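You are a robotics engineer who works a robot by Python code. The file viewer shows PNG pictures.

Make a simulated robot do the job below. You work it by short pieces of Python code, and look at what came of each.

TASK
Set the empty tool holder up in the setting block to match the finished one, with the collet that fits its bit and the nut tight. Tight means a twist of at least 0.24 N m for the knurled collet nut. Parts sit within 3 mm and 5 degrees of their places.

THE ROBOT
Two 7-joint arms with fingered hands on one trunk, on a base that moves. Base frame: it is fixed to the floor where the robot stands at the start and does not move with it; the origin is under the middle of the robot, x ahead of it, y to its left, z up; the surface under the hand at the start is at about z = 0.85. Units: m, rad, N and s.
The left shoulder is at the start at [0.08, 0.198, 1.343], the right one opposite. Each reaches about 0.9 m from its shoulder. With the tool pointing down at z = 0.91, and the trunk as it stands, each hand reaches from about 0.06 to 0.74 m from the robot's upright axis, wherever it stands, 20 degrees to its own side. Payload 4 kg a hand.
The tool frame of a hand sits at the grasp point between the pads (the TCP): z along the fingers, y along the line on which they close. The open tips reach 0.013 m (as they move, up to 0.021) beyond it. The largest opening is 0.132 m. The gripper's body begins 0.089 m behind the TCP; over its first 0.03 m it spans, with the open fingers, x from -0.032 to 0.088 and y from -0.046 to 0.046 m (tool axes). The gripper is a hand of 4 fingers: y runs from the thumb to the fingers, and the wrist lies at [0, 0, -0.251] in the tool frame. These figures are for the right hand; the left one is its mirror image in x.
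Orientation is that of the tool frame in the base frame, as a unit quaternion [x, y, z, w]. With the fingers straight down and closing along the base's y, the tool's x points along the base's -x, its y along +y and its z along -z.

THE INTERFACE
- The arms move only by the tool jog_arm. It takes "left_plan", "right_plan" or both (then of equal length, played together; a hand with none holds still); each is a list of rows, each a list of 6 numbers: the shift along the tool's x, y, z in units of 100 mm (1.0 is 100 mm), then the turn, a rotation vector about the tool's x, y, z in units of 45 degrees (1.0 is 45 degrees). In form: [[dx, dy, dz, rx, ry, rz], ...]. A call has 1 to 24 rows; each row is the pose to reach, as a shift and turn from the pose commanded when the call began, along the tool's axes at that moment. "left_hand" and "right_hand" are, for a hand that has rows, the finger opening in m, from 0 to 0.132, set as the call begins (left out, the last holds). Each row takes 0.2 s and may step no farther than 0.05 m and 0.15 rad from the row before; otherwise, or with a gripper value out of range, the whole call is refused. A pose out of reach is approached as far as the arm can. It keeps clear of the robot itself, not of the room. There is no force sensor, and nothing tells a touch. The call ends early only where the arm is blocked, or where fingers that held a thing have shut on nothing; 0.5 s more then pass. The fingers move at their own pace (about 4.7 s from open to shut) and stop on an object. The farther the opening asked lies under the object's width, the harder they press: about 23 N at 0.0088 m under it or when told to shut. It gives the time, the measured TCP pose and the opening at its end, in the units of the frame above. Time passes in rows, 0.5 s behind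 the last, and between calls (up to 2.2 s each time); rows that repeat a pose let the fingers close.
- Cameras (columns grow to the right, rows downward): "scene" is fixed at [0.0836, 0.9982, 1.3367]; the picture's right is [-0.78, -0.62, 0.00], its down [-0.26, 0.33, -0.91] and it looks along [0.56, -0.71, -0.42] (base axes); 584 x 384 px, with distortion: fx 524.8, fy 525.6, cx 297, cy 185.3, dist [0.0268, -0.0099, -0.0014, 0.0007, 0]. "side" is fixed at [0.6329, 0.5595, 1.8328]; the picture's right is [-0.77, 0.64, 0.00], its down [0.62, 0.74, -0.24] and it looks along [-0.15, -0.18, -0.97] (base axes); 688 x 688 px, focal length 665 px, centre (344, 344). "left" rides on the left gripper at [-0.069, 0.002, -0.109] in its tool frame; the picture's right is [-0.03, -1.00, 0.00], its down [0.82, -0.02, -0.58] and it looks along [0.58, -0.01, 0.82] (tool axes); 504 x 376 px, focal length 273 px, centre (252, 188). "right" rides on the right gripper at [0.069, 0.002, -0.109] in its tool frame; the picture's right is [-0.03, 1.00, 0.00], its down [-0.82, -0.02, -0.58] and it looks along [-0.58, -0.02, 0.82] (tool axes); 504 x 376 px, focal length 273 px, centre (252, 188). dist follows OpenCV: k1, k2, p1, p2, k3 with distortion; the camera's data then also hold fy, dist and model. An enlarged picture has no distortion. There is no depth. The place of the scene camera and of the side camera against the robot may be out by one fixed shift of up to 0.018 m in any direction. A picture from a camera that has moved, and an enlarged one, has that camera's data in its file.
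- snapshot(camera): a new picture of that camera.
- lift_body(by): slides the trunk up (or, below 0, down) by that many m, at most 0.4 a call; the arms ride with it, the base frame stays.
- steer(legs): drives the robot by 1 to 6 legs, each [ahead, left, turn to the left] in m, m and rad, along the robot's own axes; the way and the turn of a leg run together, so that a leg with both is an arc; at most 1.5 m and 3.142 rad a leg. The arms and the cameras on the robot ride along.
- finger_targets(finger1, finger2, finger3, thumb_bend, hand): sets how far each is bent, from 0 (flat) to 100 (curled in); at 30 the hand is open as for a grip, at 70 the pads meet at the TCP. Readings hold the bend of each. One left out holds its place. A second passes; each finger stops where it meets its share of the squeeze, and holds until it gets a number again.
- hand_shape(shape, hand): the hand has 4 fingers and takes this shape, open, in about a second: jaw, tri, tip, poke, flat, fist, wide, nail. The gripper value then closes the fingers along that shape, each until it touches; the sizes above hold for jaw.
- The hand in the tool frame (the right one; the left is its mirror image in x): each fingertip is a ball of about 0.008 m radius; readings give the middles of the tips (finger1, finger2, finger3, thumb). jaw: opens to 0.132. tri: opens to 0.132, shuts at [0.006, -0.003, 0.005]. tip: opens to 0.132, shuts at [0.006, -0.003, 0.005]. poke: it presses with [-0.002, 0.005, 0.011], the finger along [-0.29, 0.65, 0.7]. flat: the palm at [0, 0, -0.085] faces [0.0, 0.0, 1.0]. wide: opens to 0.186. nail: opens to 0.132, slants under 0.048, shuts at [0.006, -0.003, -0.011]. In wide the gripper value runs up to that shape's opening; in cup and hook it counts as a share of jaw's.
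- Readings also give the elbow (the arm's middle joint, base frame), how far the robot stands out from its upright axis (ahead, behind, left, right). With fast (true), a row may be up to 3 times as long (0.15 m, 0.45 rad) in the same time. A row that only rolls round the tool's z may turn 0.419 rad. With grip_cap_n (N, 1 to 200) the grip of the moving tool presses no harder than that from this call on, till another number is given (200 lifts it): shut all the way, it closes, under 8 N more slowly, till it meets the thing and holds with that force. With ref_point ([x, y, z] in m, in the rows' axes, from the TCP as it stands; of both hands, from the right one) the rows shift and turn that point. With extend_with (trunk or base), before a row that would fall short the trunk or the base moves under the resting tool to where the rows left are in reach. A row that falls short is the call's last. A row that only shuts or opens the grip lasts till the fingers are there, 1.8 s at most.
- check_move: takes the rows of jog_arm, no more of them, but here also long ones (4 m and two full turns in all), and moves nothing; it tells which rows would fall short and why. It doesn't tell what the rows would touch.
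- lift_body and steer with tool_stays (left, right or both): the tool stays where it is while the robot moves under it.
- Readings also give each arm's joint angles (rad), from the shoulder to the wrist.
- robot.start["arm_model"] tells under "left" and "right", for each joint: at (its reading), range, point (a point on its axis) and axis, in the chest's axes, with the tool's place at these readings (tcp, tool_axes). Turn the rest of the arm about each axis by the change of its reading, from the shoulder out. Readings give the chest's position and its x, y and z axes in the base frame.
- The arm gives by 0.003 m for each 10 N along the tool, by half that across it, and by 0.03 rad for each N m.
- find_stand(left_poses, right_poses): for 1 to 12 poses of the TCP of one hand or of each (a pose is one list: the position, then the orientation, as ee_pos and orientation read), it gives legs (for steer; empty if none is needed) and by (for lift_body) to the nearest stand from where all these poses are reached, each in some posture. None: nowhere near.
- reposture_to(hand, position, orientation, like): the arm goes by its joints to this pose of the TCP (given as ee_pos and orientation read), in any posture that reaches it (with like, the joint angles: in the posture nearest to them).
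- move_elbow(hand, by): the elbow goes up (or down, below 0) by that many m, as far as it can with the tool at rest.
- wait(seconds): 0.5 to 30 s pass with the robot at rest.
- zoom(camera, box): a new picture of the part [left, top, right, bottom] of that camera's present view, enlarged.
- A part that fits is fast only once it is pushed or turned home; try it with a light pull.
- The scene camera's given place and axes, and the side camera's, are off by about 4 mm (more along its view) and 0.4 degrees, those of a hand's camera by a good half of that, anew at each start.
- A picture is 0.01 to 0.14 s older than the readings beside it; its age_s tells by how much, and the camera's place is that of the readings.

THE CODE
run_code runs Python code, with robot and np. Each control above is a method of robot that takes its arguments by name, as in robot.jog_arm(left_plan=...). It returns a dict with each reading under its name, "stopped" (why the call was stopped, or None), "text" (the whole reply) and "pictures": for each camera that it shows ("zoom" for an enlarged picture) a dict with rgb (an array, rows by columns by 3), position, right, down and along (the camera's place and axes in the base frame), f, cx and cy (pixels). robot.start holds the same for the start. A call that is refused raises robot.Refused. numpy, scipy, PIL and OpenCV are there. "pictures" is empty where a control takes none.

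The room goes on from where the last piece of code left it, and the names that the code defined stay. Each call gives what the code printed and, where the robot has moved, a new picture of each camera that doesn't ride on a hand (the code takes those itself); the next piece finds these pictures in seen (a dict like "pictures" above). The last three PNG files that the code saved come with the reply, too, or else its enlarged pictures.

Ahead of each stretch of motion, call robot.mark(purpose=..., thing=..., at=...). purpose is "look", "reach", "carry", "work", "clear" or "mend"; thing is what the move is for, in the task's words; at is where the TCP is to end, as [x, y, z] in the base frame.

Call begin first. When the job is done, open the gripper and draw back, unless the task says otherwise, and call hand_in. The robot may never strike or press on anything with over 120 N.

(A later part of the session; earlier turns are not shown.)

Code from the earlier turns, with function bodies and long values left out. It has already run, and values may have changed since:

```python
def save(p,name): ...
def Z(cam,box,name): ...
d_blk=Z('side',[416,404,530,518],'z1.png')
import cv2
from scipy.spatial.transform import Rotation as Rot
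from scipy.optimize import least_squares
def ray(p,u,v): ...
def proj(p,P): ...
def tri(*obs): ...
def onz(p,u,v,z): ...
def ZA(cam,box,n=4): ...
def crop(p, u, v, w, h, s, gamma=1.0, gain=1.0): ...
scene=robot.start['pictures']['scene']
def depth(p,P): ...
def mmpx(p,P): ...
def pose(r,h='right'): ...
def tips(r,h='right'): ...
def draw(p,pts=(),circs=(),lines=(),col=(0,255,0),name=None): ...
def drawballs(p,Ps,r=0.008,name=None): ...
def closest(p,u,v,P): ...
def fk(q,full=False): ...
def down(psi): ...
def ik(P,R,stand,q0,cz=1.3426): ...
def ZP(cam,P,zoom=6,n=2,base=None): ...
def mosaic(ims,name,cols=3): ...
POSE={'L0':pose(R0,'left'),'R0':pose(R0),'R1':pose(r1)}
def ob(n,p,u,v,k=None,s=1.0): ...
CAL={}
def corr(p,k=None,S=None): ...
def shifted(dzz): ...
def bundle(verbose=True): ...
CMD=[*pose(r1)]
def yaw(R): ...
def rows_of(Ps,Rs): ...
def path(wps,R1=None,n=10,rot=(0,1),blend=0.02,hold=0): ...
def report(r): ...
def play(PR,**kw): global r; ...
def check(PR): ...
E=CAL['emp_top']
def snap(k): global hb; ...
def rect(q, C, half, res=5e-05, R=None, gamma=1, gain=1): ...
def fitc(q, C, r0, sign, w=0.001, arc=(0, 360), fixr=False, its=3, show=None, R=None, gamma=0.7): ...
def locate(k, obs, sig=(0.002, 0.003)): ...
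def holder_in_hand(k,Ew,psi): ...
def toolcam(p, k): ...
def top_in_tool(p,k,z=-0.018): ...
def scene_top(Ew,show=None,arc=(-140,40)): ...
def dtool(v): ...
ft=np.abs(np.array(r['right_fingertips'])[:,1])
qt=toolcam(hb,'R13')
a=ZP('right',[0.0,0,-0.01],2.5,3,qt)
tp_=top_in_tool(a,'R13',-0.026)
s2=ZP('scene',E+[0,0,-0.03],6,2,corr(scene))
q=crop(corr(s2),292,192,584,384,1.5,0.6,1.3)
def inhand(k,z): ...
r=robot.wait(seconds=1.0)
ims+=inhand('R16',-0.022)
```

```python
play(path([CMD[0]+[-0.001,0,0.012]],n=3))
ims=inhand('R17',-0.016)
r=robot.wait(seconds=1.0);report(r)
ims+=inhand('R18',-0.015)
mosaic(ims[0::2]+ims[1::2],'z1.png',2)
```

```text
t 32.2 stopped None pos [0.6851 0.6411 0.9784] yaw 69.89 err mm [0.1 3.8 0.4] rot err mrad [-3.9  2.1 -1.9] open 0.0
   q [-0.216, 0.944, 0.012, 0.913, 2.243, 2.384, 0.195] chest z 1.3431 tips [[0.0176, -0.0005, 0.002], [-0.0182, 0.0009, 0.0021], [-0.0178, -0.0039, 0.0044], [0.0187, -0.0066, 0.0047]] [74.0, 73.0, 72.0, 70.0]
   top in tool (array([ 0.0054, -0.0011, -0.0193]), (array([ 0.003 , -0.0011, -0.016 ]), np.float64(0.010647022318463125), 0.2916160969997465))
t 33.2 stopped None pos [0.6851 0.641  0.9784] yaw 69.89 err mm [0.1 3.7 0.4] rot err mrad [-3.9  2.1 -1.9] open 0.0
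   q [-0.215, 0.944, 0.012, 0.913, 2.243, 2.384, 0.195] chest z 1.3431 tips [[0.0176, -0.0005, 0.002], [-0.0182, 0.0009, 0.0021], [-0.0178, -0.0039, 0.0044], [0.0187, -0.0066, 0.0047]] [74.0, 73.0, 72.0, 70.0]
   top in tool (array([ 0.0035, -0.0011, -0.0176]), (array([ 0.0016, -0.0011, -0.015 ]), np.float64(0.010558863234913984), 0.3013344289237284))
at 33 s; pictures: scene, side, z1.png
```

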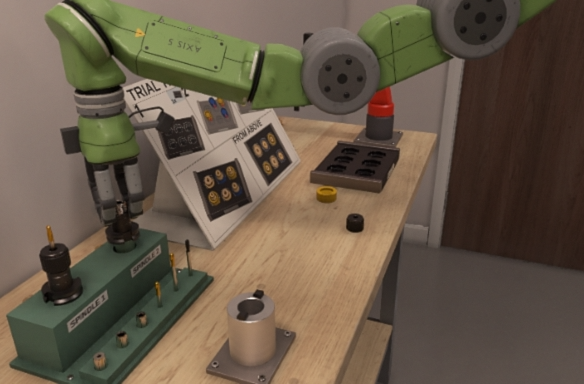

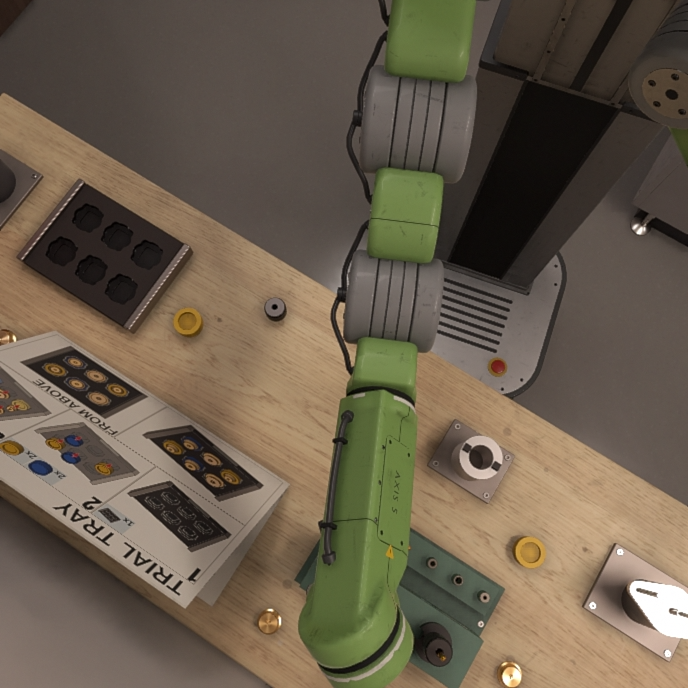

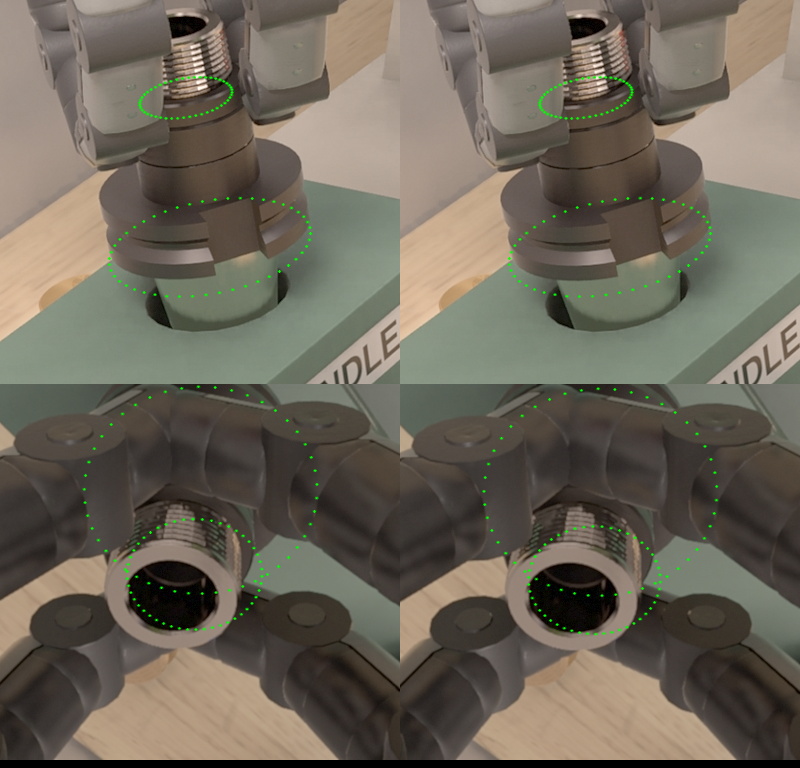

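```python
print('drift px',cv2.phaseCorrelate(ims[0][130:195,90:320,0].astype(float),ims[2][130:195,90:320,0].astype(float)))
def top_in_tool(p,k,g):
    q=toolcam(p,k);f=fitc(q,g,0.0072,1,0.003,its=4)
    f=fitc(q,f[0]+[-0.0004,0,0],f[1]*10.3/7.15,-1,0.0008,arc=(70,290))
    return q['position']+(f[0]-q['position'])*0.01025/f[1],f
qt=toolcam(hb,'R18');a=ZP('right',[0,0,0.0],2.5,3,qt)
t=top_in_tool(a,'R18',[0,-0.0045,-0.017]);print(t)
s2=ZP('scene',E+[0,0,-0.02],6,3,corr(scene))
P,R=POSE['R18'];print('top world',P+R.apply(t[0]))
mosaic([draw(crop(corr(s2),292,192,400,384,2,0.55,1.3),circs=[(P+R.apply(t[0]),0.0103)]),draw(crop(toolcam(a,'R18'),252,188,400,376,2,0.55,1.5),circs=[(t[0],0.0103),([0,0,0.023],0.023)])],'z1.png')
```

```text
drift px ((0.4798945573620301, 0.7397700332223494), 0.9400209470301731)
(array([ 0.0015, -0.0044, -0.0193]), (array([-0.0003, -0.0045, -0.017 ]), np.float64(0.010528779370096655), 0.049896286777810495))
top world [0.6888 0.6382 0.9977]
at 33 s; pictures: z1.png
```

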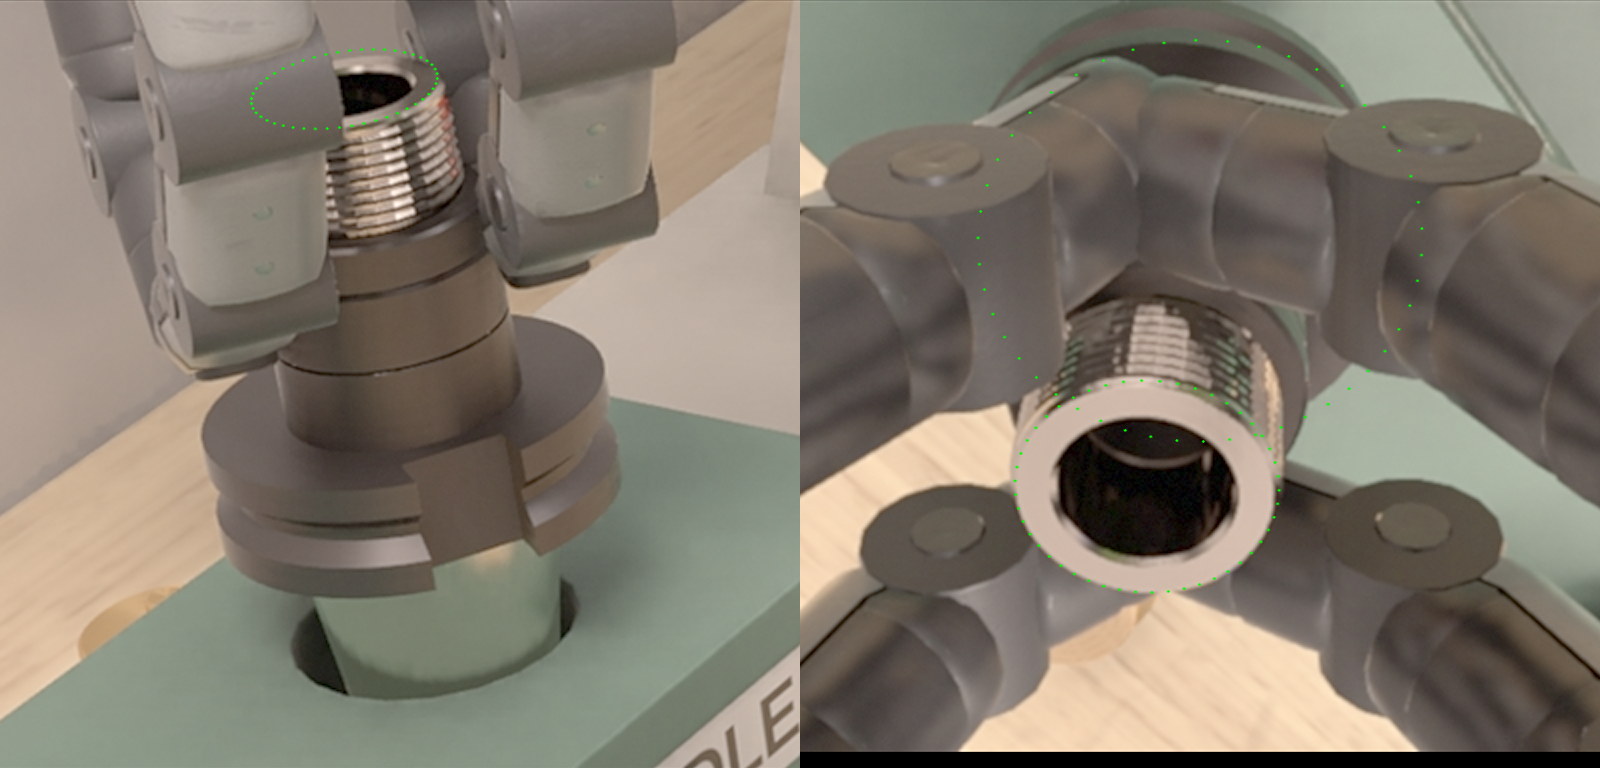

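```python
def inhand(k,g,Pw,zoom=4):
    snap(k);qt=toolcam(hb,k)
    a=ZP('right',[0.0,0,0.005],2,2,qt)
    t=top_in_tool(a,k,g);print('   top in tool',t)
    s2=ZP('scene',Pw,zoom,2,corr(scene));P,R=POSE[k]
    mosaic([draw(crop(corr(s2),292,192,400,384,2,0.6,1.3),circs=[(P+R.apply(t[0]),0.0103)]),draw(crop(toolcam(a,k),252,188,400,376,2,0.6),circs=[(t[0],0.0103)])],'z1.png')
    return t[0],a,s2
play(path([CMD[0]+[0.0005,-0.001,0.029]],n=5))
tt,a,s2=inhand('R19',[0,-0.0045,-0.017],E+[0,0,-0.005])
```

```text
t 34.4 stopped None pos [0.6854 0.6388 1.0074] yaw 69.89 err mm [-0.1  2.5  0.4] rot err mrad [-3.9  2.1 -1.9] open 0.0
   q [-0.213, 0.935, 0.079, 0.922, 2.145, 2.517, 0.094] chest z 1.3431 tips [[0.0176, -0.0005, 0.002], [-0.018, 0.0008, 0.0034], [-0.0178, -0.0039, 0.0044], [0.0187, -0.0066, 0.0047]] [74.0, 73.0, 72.0, 70.0]
   top in tool (array([ 0.0022, -0.0035, -0.0196]), (array([ 0.0003, -0.0036, -0.017 ]), np.float64(0.0105604155954777), 0.04654080134453703))
at 34 s; pictures: scene, side, z1.png
```

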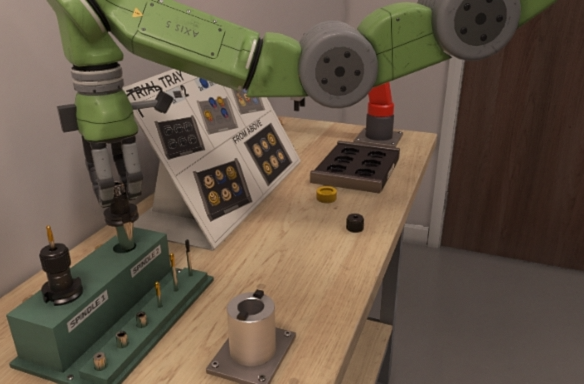

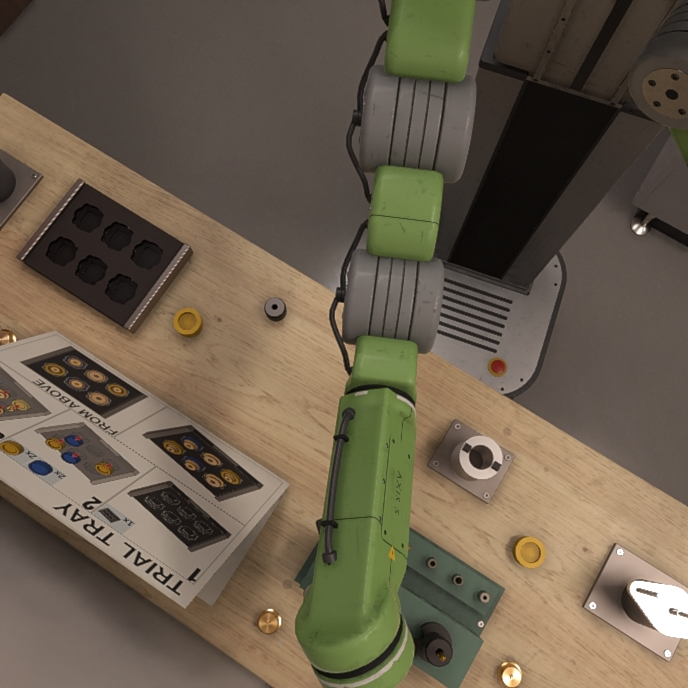

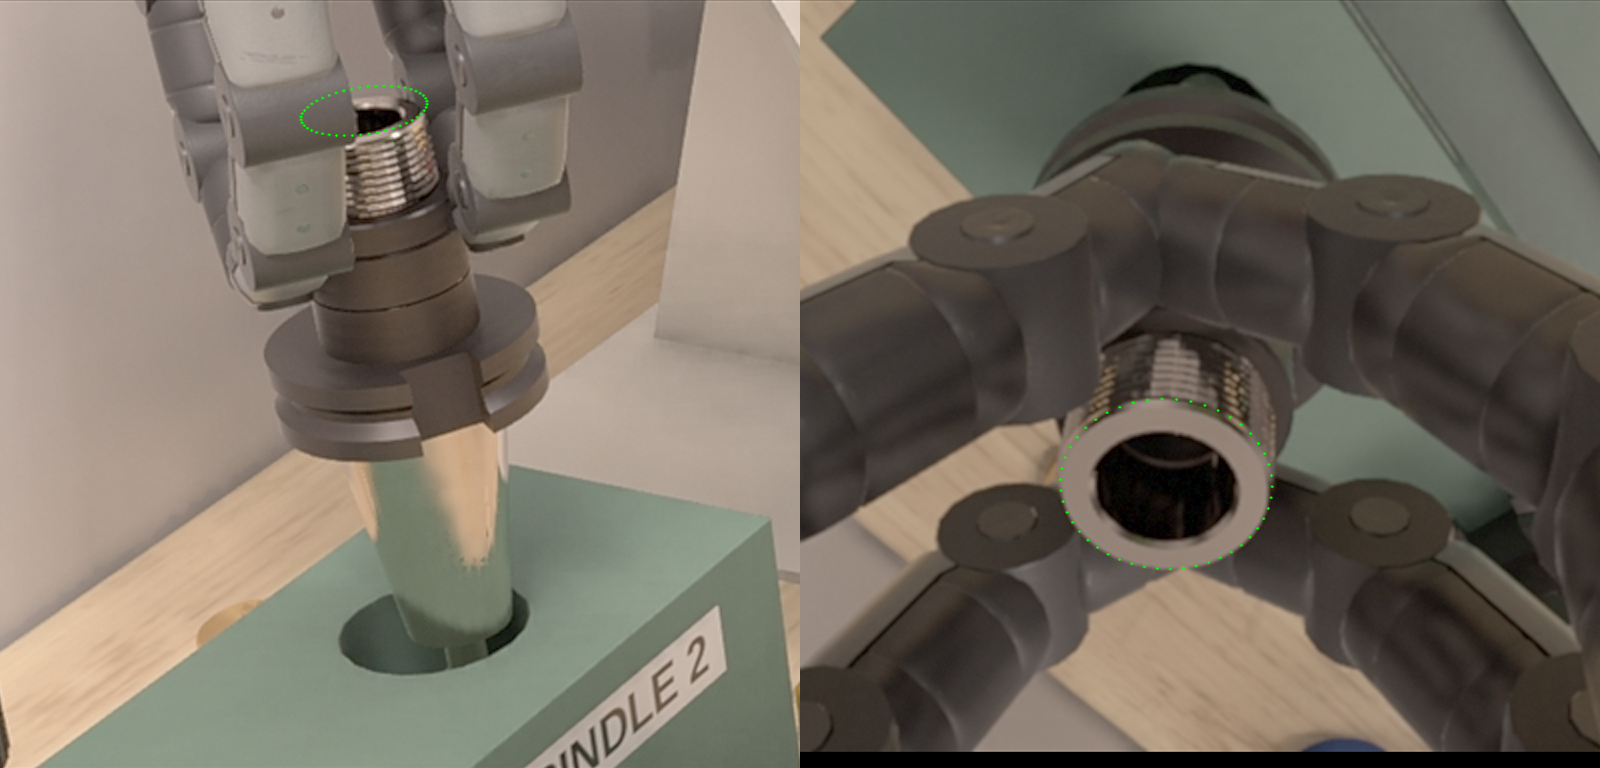

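```python
B=CAL['blk_top'].copy()
G=B+down(15).apply([0,-0.004,0]);G[2]=1.046
PR=path([CMD[0]+[0,0,0.047],[G[0]+0.03,G[1],1.052],G],down(15),n=18,rot=(0.15,0.95),blend=0.018)
txt=robot.check_move(right_plan=rows_of(*PR))['text'];print(txt)
if 'every row is in reach' in txt:
    play(PR)
    tt,a,s2=inhand('R20',[0,-0.0035,-0.017],B+[0,0,0.065],2.8)
```

```text
every row is in reach
right fingertips at the last pose, as now bent (base frame): [[0.434, 0.62, 1.044], [0.469, 0.63, 1.044], [0.47, 0.625, 1.042], [0.435, 0.614, 1.041]]
t 38.3 stopped None pos [0.4519 0.6239 1.0462] yaw 15.06 err mm [0.9 1.3 0.2] rot err mrad [-1.7 -2.2  1.1] open 0.0
   q [-0.555, -0.11, 1.522, 0.654, 1.829, 2.878, 1.079] chest z 1.3427 tips [[0.0176, -0.0005, 0.002], [-0.0178, 0.0004, 0.0019], [-0.0176, -0.0054, 0.0045], [0.0187, -0.0066, 0.0047]] [74.0, 73.0, 71.0, 70.0]
   top in tool (array([-0.0001, -0.0029, -0.0168]), (array([ 0.0001, -0.0029, -0.017 ]), np.float64(0.010220706836083176), 0.05126667209043832))
at 38 s; pictures: scene, side, z1.png
```

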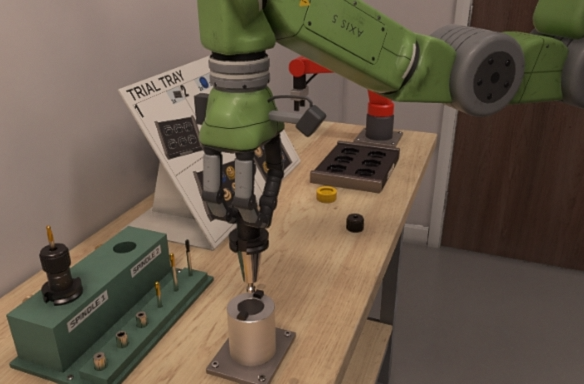

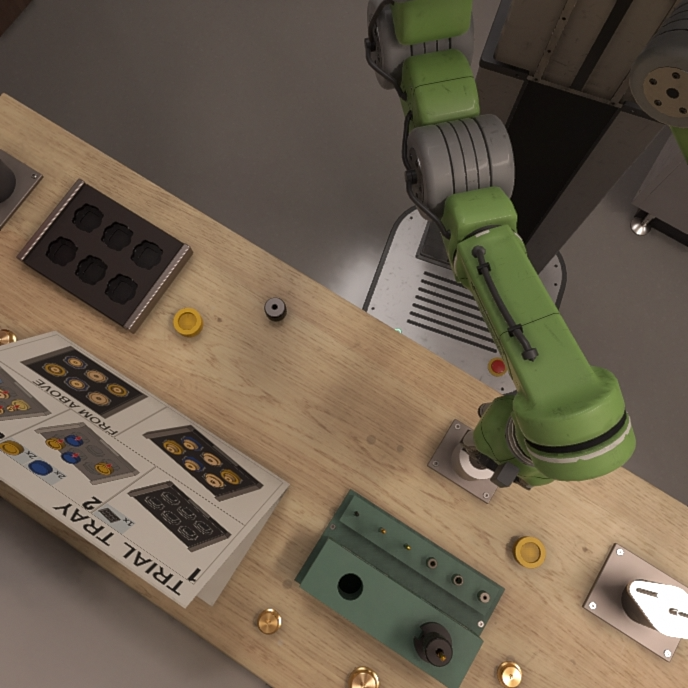

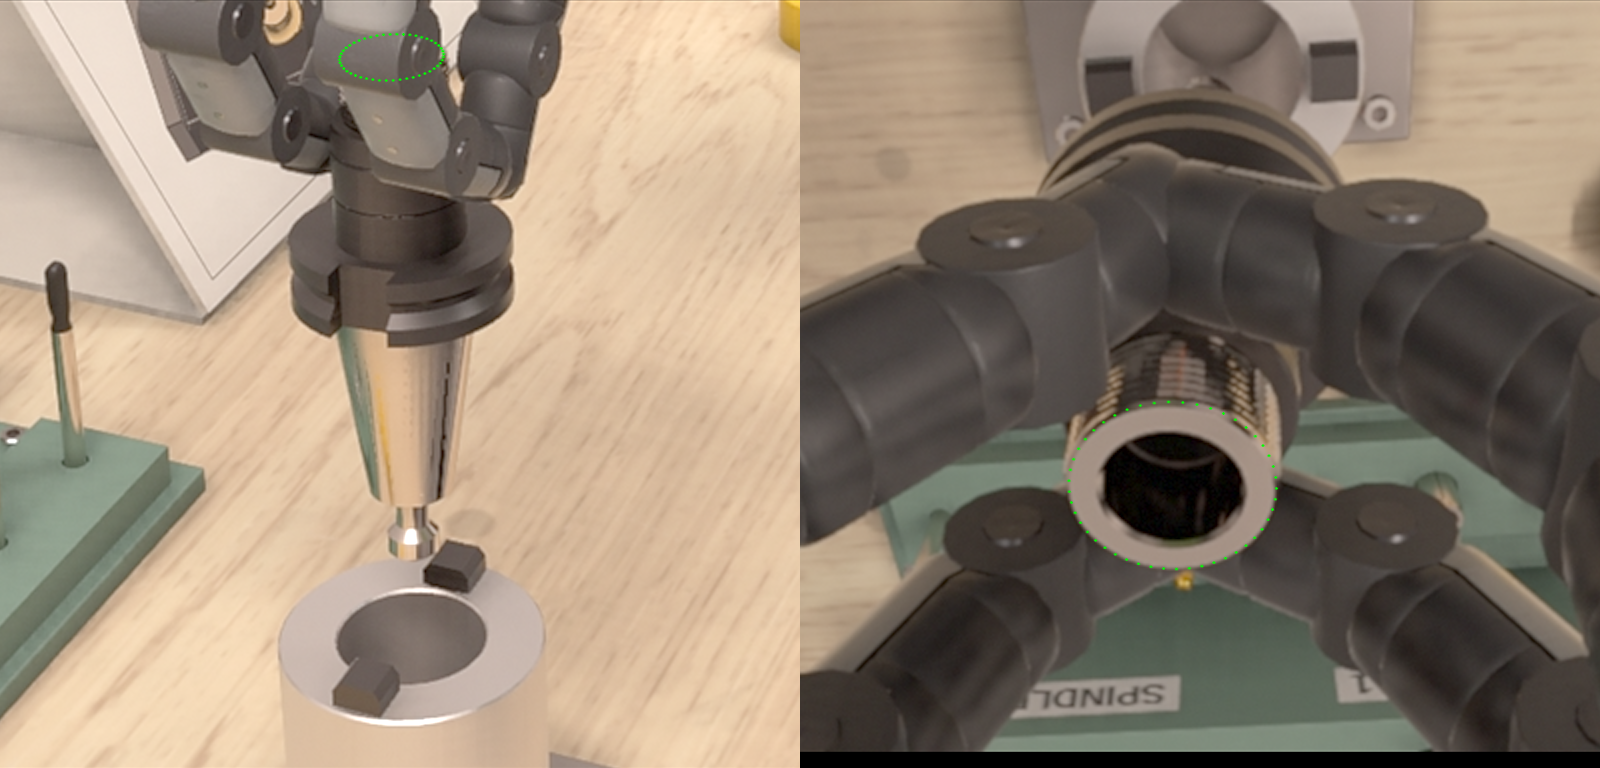

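```python
k='R20';P,R=POSE[k]
b=ZP('right',B,3,2,corr(hb,k))
ims=[]
fb=fitc(corr(b,k),B,0.0165,1,0.003,arc=(110,280),show=ims,its=4);print(fb,(fb[0]-B)*1000)
print(fitc(corr(d_blk),B,0.0165,1,0.002),fitc(corr(d_blk),B,0.029,-1,0.002))
pt,Rt=locate(k,[(B,b,*proj(corr(b,k),fb[0]),1)])
cs_=crop(corr(s2),292,192,400,384,2,0.6,1.3);ch=crop(corr(a,k),252,188,400,376,2,0.6)
def hpose(x):return x[:3],Rot.from_rotvec([x[3],x[4],0])*Rot.from_euler('z',x[5])
def f(x):
    o,Rh=hpose(x);W=lambda v:o+Rh.apply(v)
    return np.r_[(proj(ch,o)-proj(ch,pt+Rt.apply(tt))),(o[2]-(pt+Rt.apply(tt))[2])*2000,(proj(cs_,W([0,0,-0.04]))-[401.5,238])*[1,0.3],proj(cs_,W([0,0,-0.119]))[0]-412,
      (proj(ch,W([0,0,-0.119]))[0]-407)*0.5,proj(cs_,W([0.0222,0.006,-0.04]))-[388,283],proj(cs_,W([0.0222,-0.006,-0.04]))-[331,274]]
so=least_squares(f,np.r_[pt+Rt.apply(tt),0,0,np.radians(107)],x_scale=[1e-3]*3+[1e-2]*3);print(so.fun.round(1))
o,Rh=hpose(so.x);print('top',o-B,'tilt deg',np.degrees(so.x[3:]),'flange',o+Rh.apply([0,0,-0.054])-B,'stud',o+Rh.apply([0,0,-0.119])-B)
cs=[(o+Rh.apply([0,0,z]),rr,Rh) for z,rr in [(0,0.0103),(-0.04,0.023),(-0.054,0.023),(-0.119,0.0055)]]+[(B,0.0165)]
mosaic([draw(cs_,circs=cs),draw(ch,circs=cs)],'z1.png')
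```

```text
(array([0.4498, 0.6269, 0.9252]), np.float64(0.01629052694804736), 0.04983280953962597) [-0.1533  0.4257  0.    ]
(array([0.45  , 0.6263, 0.9252]), np.float64(0.016599905895593032), 0.03231282178719694) (array([0.45  , 0.6263, 0.9252]), np.float64(0.028456137052885182), 0.033374619848196285)
pose error mm/mrad [ 0.14 -0.41  0.01 -0.11 -0.04  0.  ] res [-0.  0.]
[-0.4  0.1  2.6  0.1 -2.9  0.   0.2 -0.4  1.2  0.2  0.9]
top [ 0.002  -0.0059  0.139 ] tilt deg [  1.5888   0.2949 111.2415] flange [ 0.0017 -0.0044  0.0851] stud [ 0.0014 -0.0026  0.0201]
at 38 s; pictures: z1.png
```

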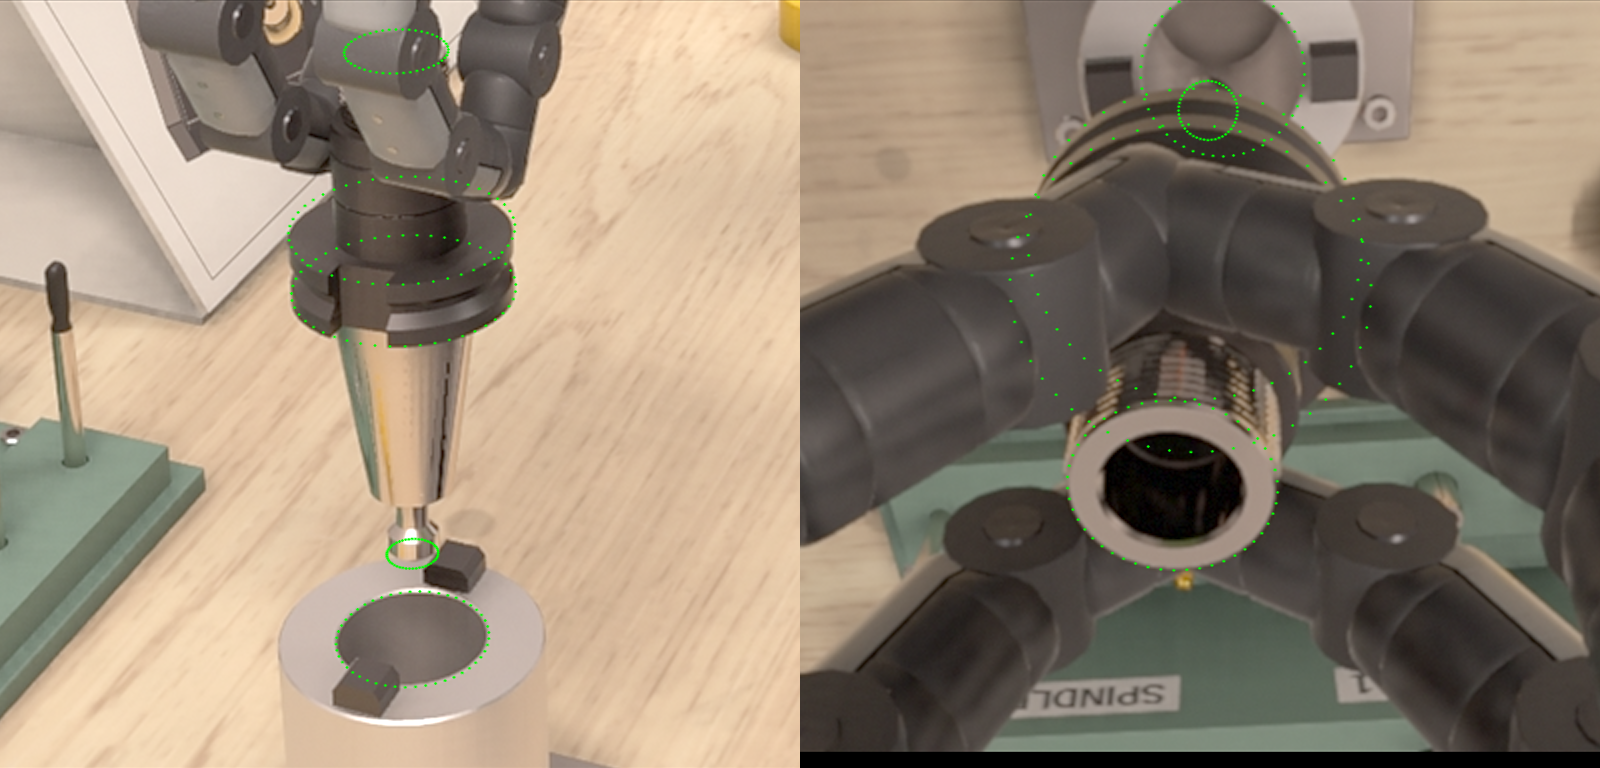

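```python
d=np.array([-0.0018,0.005,0])
play(path([CMD[0]+d+[0,0,-0.025],CMD[0]+d+[0,0,-0.074]],down(11.4),n=8,rot=(0,0.5)))
k='R21';tt,a,s2=inhand(k,[0,-0.003,-0.017],B+[0,0,0.018],5.5)
cs_=crop(corr(s2),292,192,400,384,2,0.6,1.3)
P,R=POSE[k];o=P+R.apply(tt);print(o-B)
Rk=Rot.from_euler('z',107.6,degrees=True);zz=o[2]-B[2]-0.054+0.001
draw(cs_,circs=[(B,0.0285),(B+[0,0,zz],0.023),(B+[0,0,zz+0.014],0.023)],lines=[(B+Rk.apply([0.0222,s*0.006,0]),B+Rk.apply([0.0222,s*0.006,zz+0.014])) for s in (1,-1)],name='z2.png')
```

```text
t 40.3 stopped None pos [0.4499 0.63   0.9709] yaw 11.25 err mm [ 0.7  2.4 -1.1] rot err mrad [-0.2  2.  -2.6] open 0.0
   q [-0.565, -0.141, 1.325, 0.766, 2.122, 2.546, 1.447] chest z 1.3406 tips [[0.0183, -0.0008, 0.0019], [-0.0178, 0.0004, 0.0019], [-0.0176, -0.0054, 0.0045], [0.0187, -0.0066, 0.0047]] [74.0, 73.0, 71.0, 70.0]
   top in tool (array([ 0.0011, -0.0053, -0.0173]), (array([ 0.0009, -0.0053, -0.017 ]), np.float64(0.010283324177818787), 0.06781579146267029))
[-0.0001 -0.0018  0.063 ]
at 40 s; pictures: scene, side, z1.png, z2.png
```

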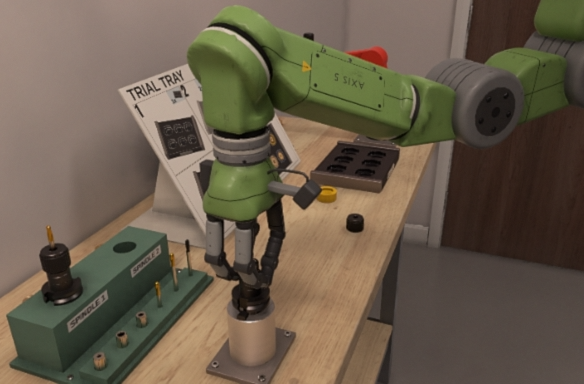

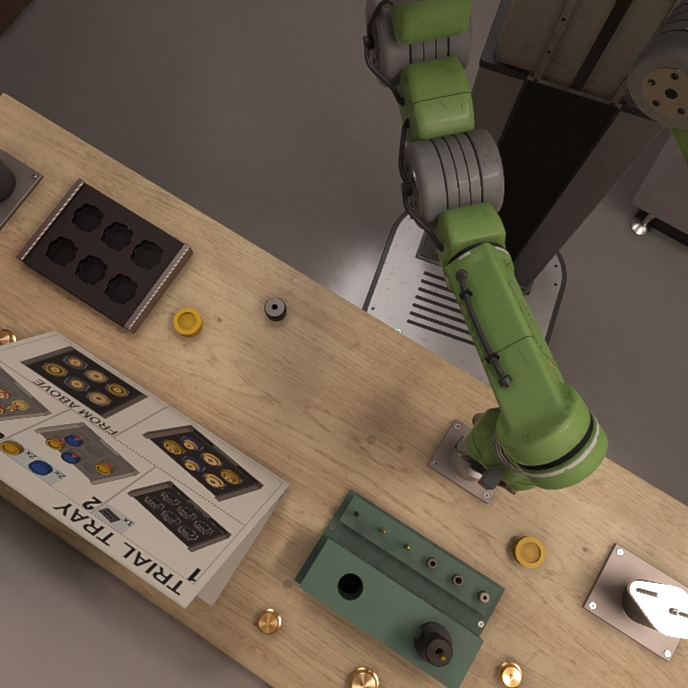

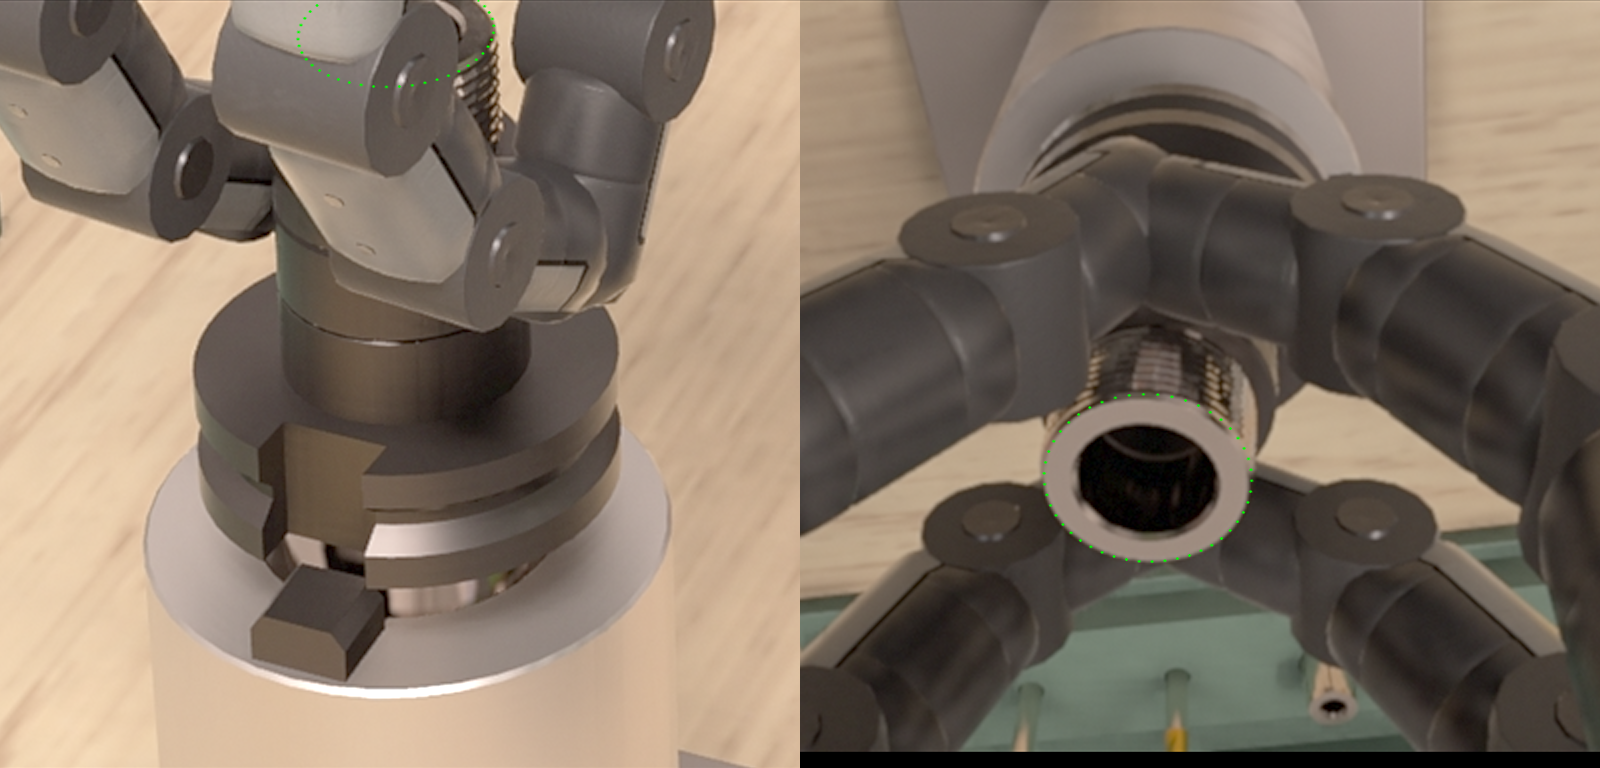

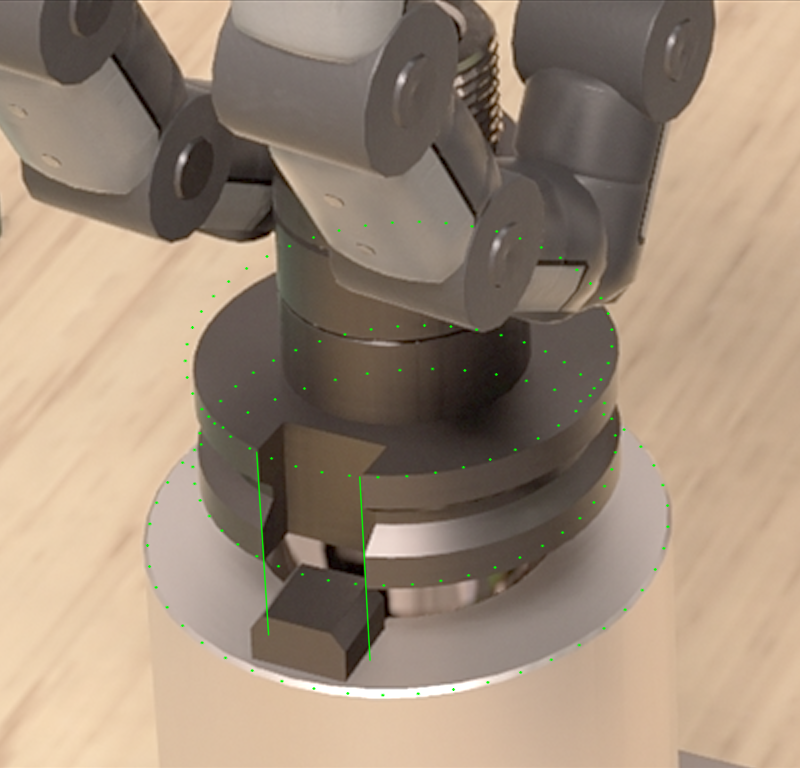

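```python
play(path([CMD[0]+[0,0.001,-0.0125]],n=4))
k='R22';tt,a,s2=inhand(k,[0,-0.005,-0.018],B+[0,0,0.018],5.5)
cs_=crop(corr(s2),292,192,400,384,2,0.6,1.3)
P,R=POSE[k];o=P+R.apply(tt);print(o-B)
zz=0
draw(cs_,circs=[(B,0.0285),(B+[0,0,zz],0.023),(B+[0,0,zz+0.014],0.023)],name='z2.png')
```

```text
t 41.5 stopped None pos [0.4497 0.6298 0.9611] yaw 11.25 err mm [0.5 1.2 1.6] rot err mrad [ 2.   0.2 -2.6] open 0.0
   q [-0.564, -0.133, 1.283, 0.789, 2.147, 2.515, 1.47] chest z 1.3406 tips [[0.0183, -0.0008, 0.0019], [-0.0178, 0.0004, 0.0019], [-0.0176, -0.0054, 0.0045], [0.0191, -0.0077, 0.0052]] [74.0, 73.0, 71.0, 70.0]
   top in tool (array([-0.0002, -0.0017, -0.0187]), (array([-0.0008, -0.0017, -0.018 ]), np.float64(0.010337718684157367), 0.016607261596107703))
[0.0003 0.0017 0.0546]
at 42 s; pictures: scene, side, z1.png, z2.png
```

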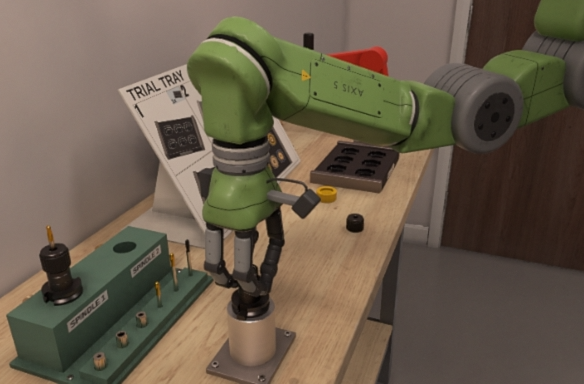

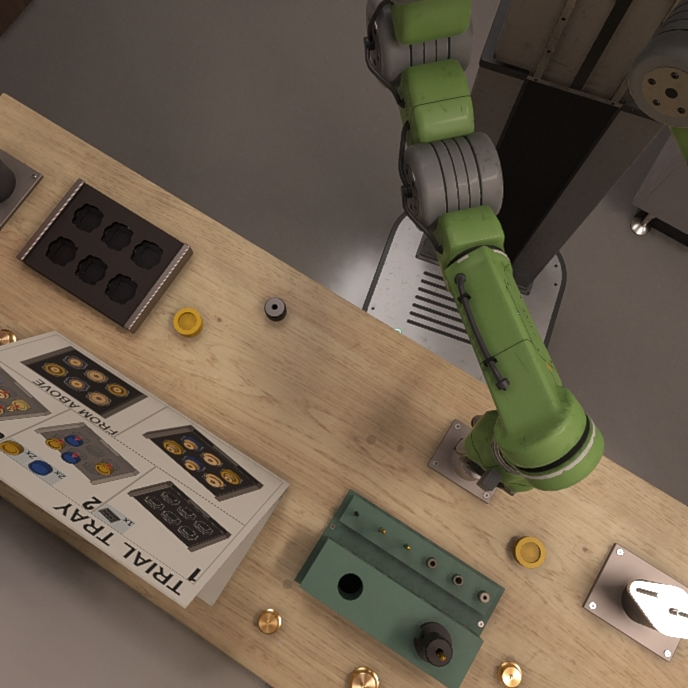

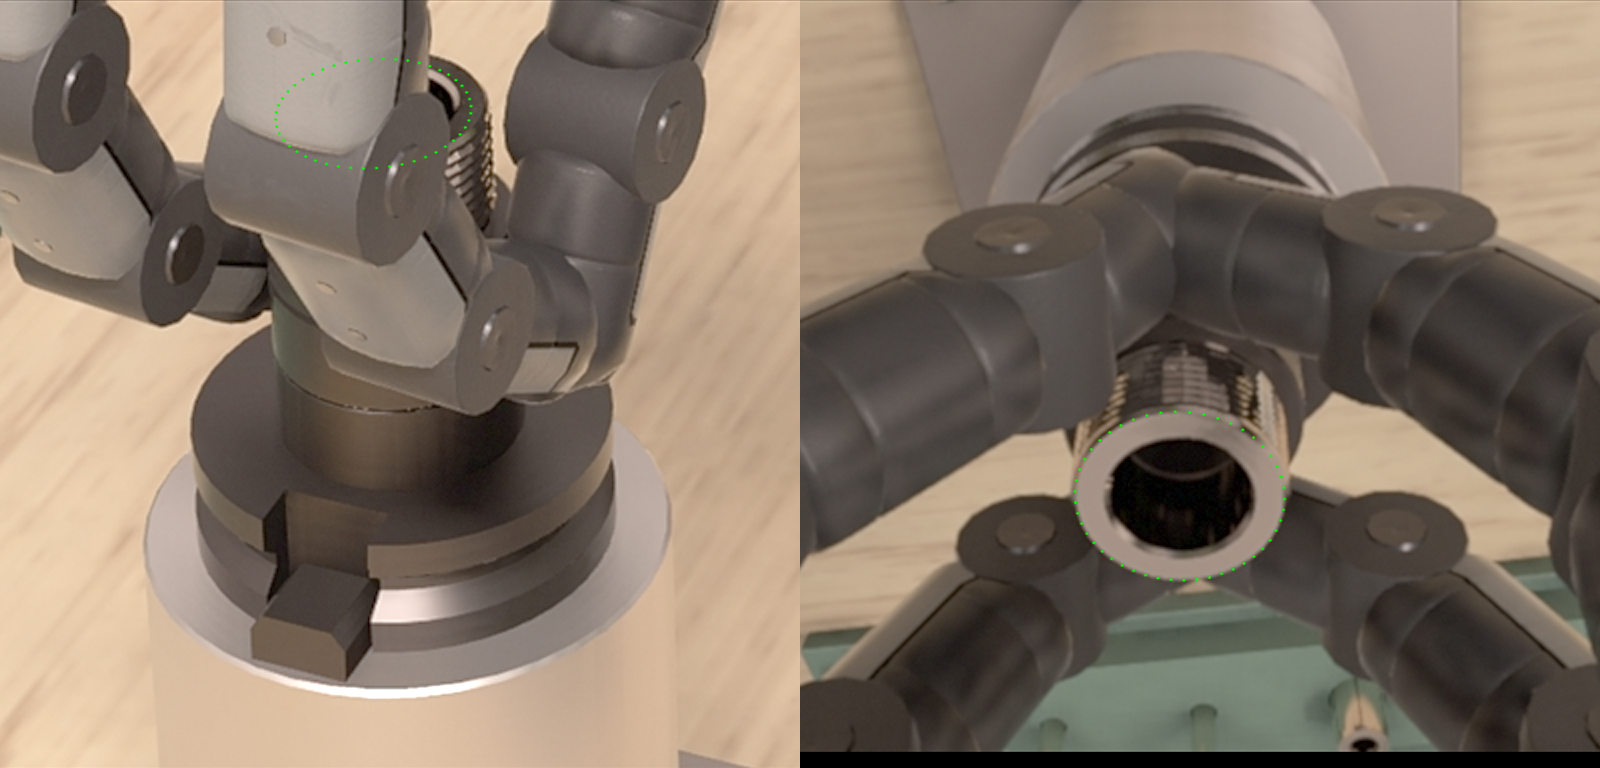

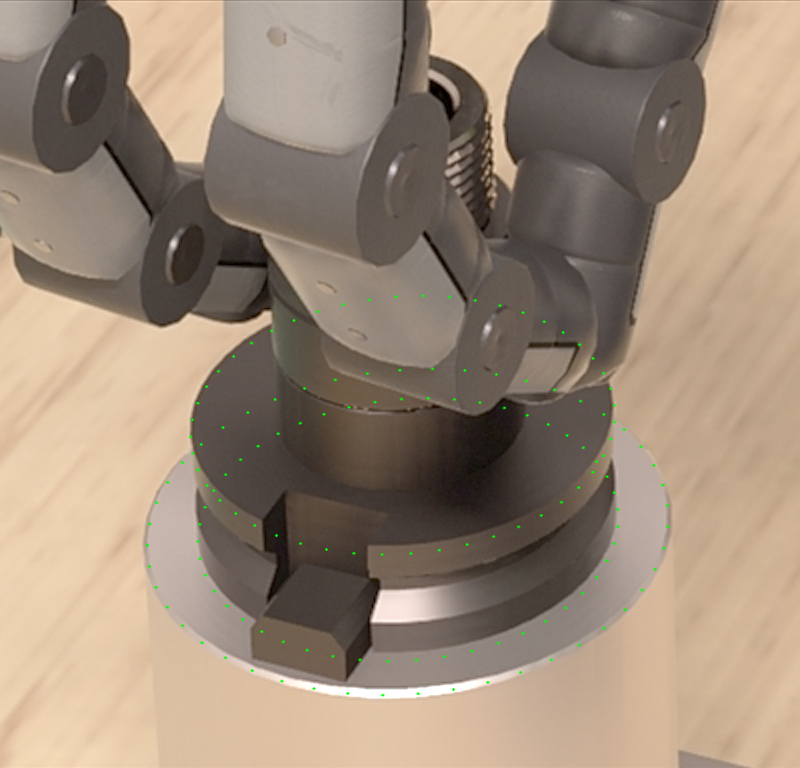

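```python
robot.mark(purpose='clear',thing='empty tool holder',at=[0.450,0.629,0.961])
r=robot.hand_shape(shape='tip',hand='right');report(r)
snap('R23')
HT=B+[0,0,0.0546]
s2=ZP('scene',HT+[0,0,-0.02],4,2,corr(scene))
mosaic([draw(crop(corr(s2),292,192,584,384,1.5,0.6,1.3),circs=[(HT,0.0103)]),drawballs(crop(toolcam(hb,'R23'),252,188,504,376,1.5,0.7),np.array(r['right_fingertips']))],'z1.png')
```

```text
t 42.4 stopped None pos [0.45   0.631  0.9578] yaw 11.25 err mm [ 0.8  2.4 -1.7] rot err mrad [-0.2  2.  -2.6] open 0.1249
   q [-0.564, -0.133, 1.274, 0.794, 2.152, 2.51, 1.475] chest z 1.3406 tips [[0.0182, 0.069, 0.008], [-0.0181, 0.0674, 0.0084], [-0.0183, -0.0685, 0.0067], [0.0183, -0.0687, 0.0088]] [33.0, 34.0, 33.0, 32.0]
at 43 s; pictures: scene, side, z1.png
```

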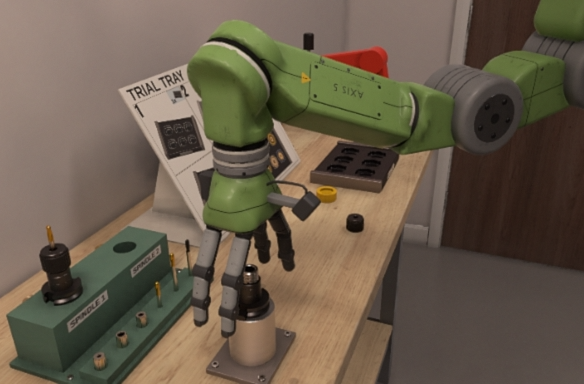

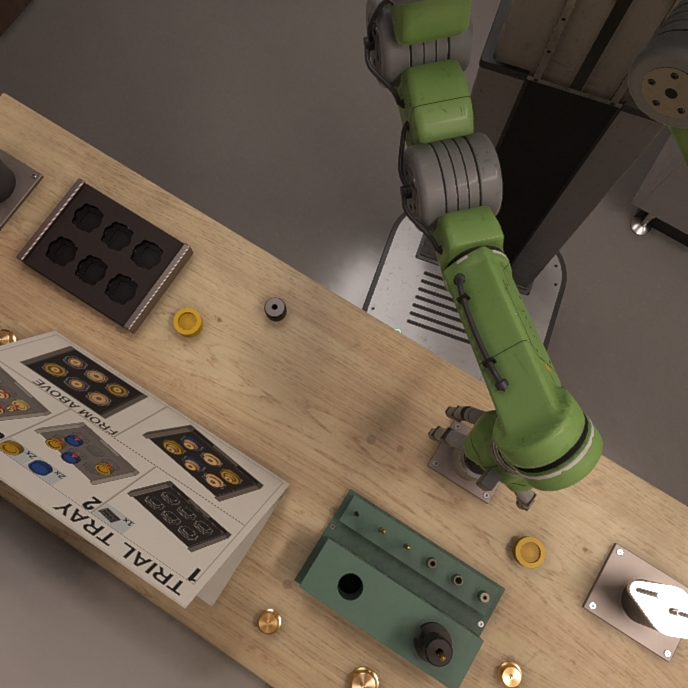

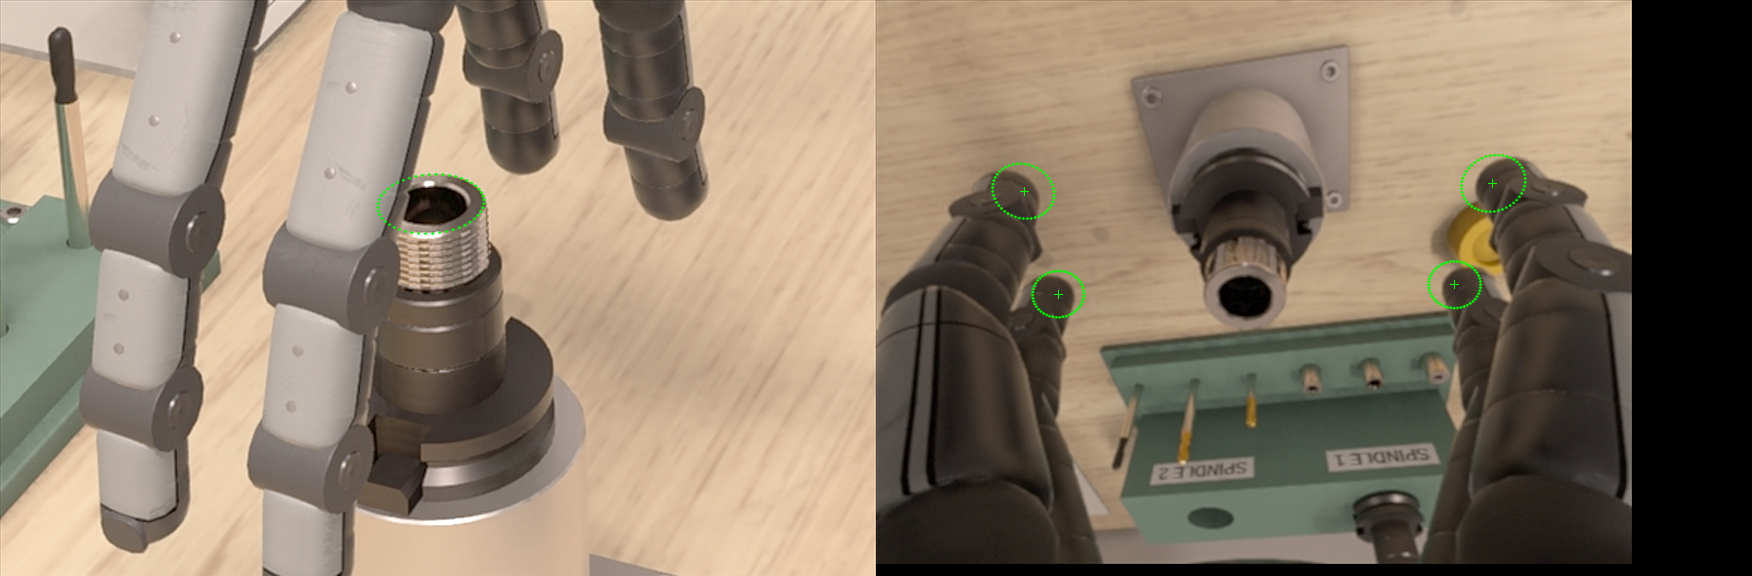

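```python
k='R23';q0=corr(hb,k)
L23={n:ZP('right',CAL[n],6,2,q0) for n in ('scr1','scr2','scr3','col_mid','col_big','hole_long','hole_short')}
L23['ht']=ZP('right',HT,4,2,q0)
mosaic([draw(corr(L23[n],k),[CAL[n] if n!='ht' else HT]) for n in L23],'z2.png',4)
C=CAL['col_mid'].copy()
robot.mark(purpose='reach',thing='collet',at=[float(C[0]),float(C[1]),0.89])
CMD[0]=np.array([0.450,0.630,0.958])
play(path([CMD[0]+[0,0,0.052],[0.515,0.66,1.005]],n=16,blend=0.015),right_hand=0.024)
snap('R24')
s2=ZP('scene',CMD[0]+[0,0,0.02],3,2,corr(scene))
mosaic([drawballs(crop(corr(s2),292,192,584,384,1.5,0.6,1.3),tips(r)),drawballs(crop(toolcam(hb,'R24'),252,188,504,376,1.5,0.7),np.array(r['right_fingertips']))],'z1.png')
```

```text
t 46.1 stopped None pos [0.5142 0.6613 1.0073] yaw 11.25 err mm [-0.8  1.3  2.3] rot err mrad [-0.2  2.  -2.6] open 0.0236
   q [-0.478, 0.204, 1.171, 0.579, 2.115, 2.555, 1.353] chest z 1.3402 tips [[0.0186, 0.0202, 0.0049], [-0.0175, 0.0187, 0.0054], [-0.0179, -0.0198, 0.0043], [0.0173, -0.02, 0.0044]] [63.0, 63.0, 63.0, 63.0]
at 46 s; pictures: scene, side, z1.png
```

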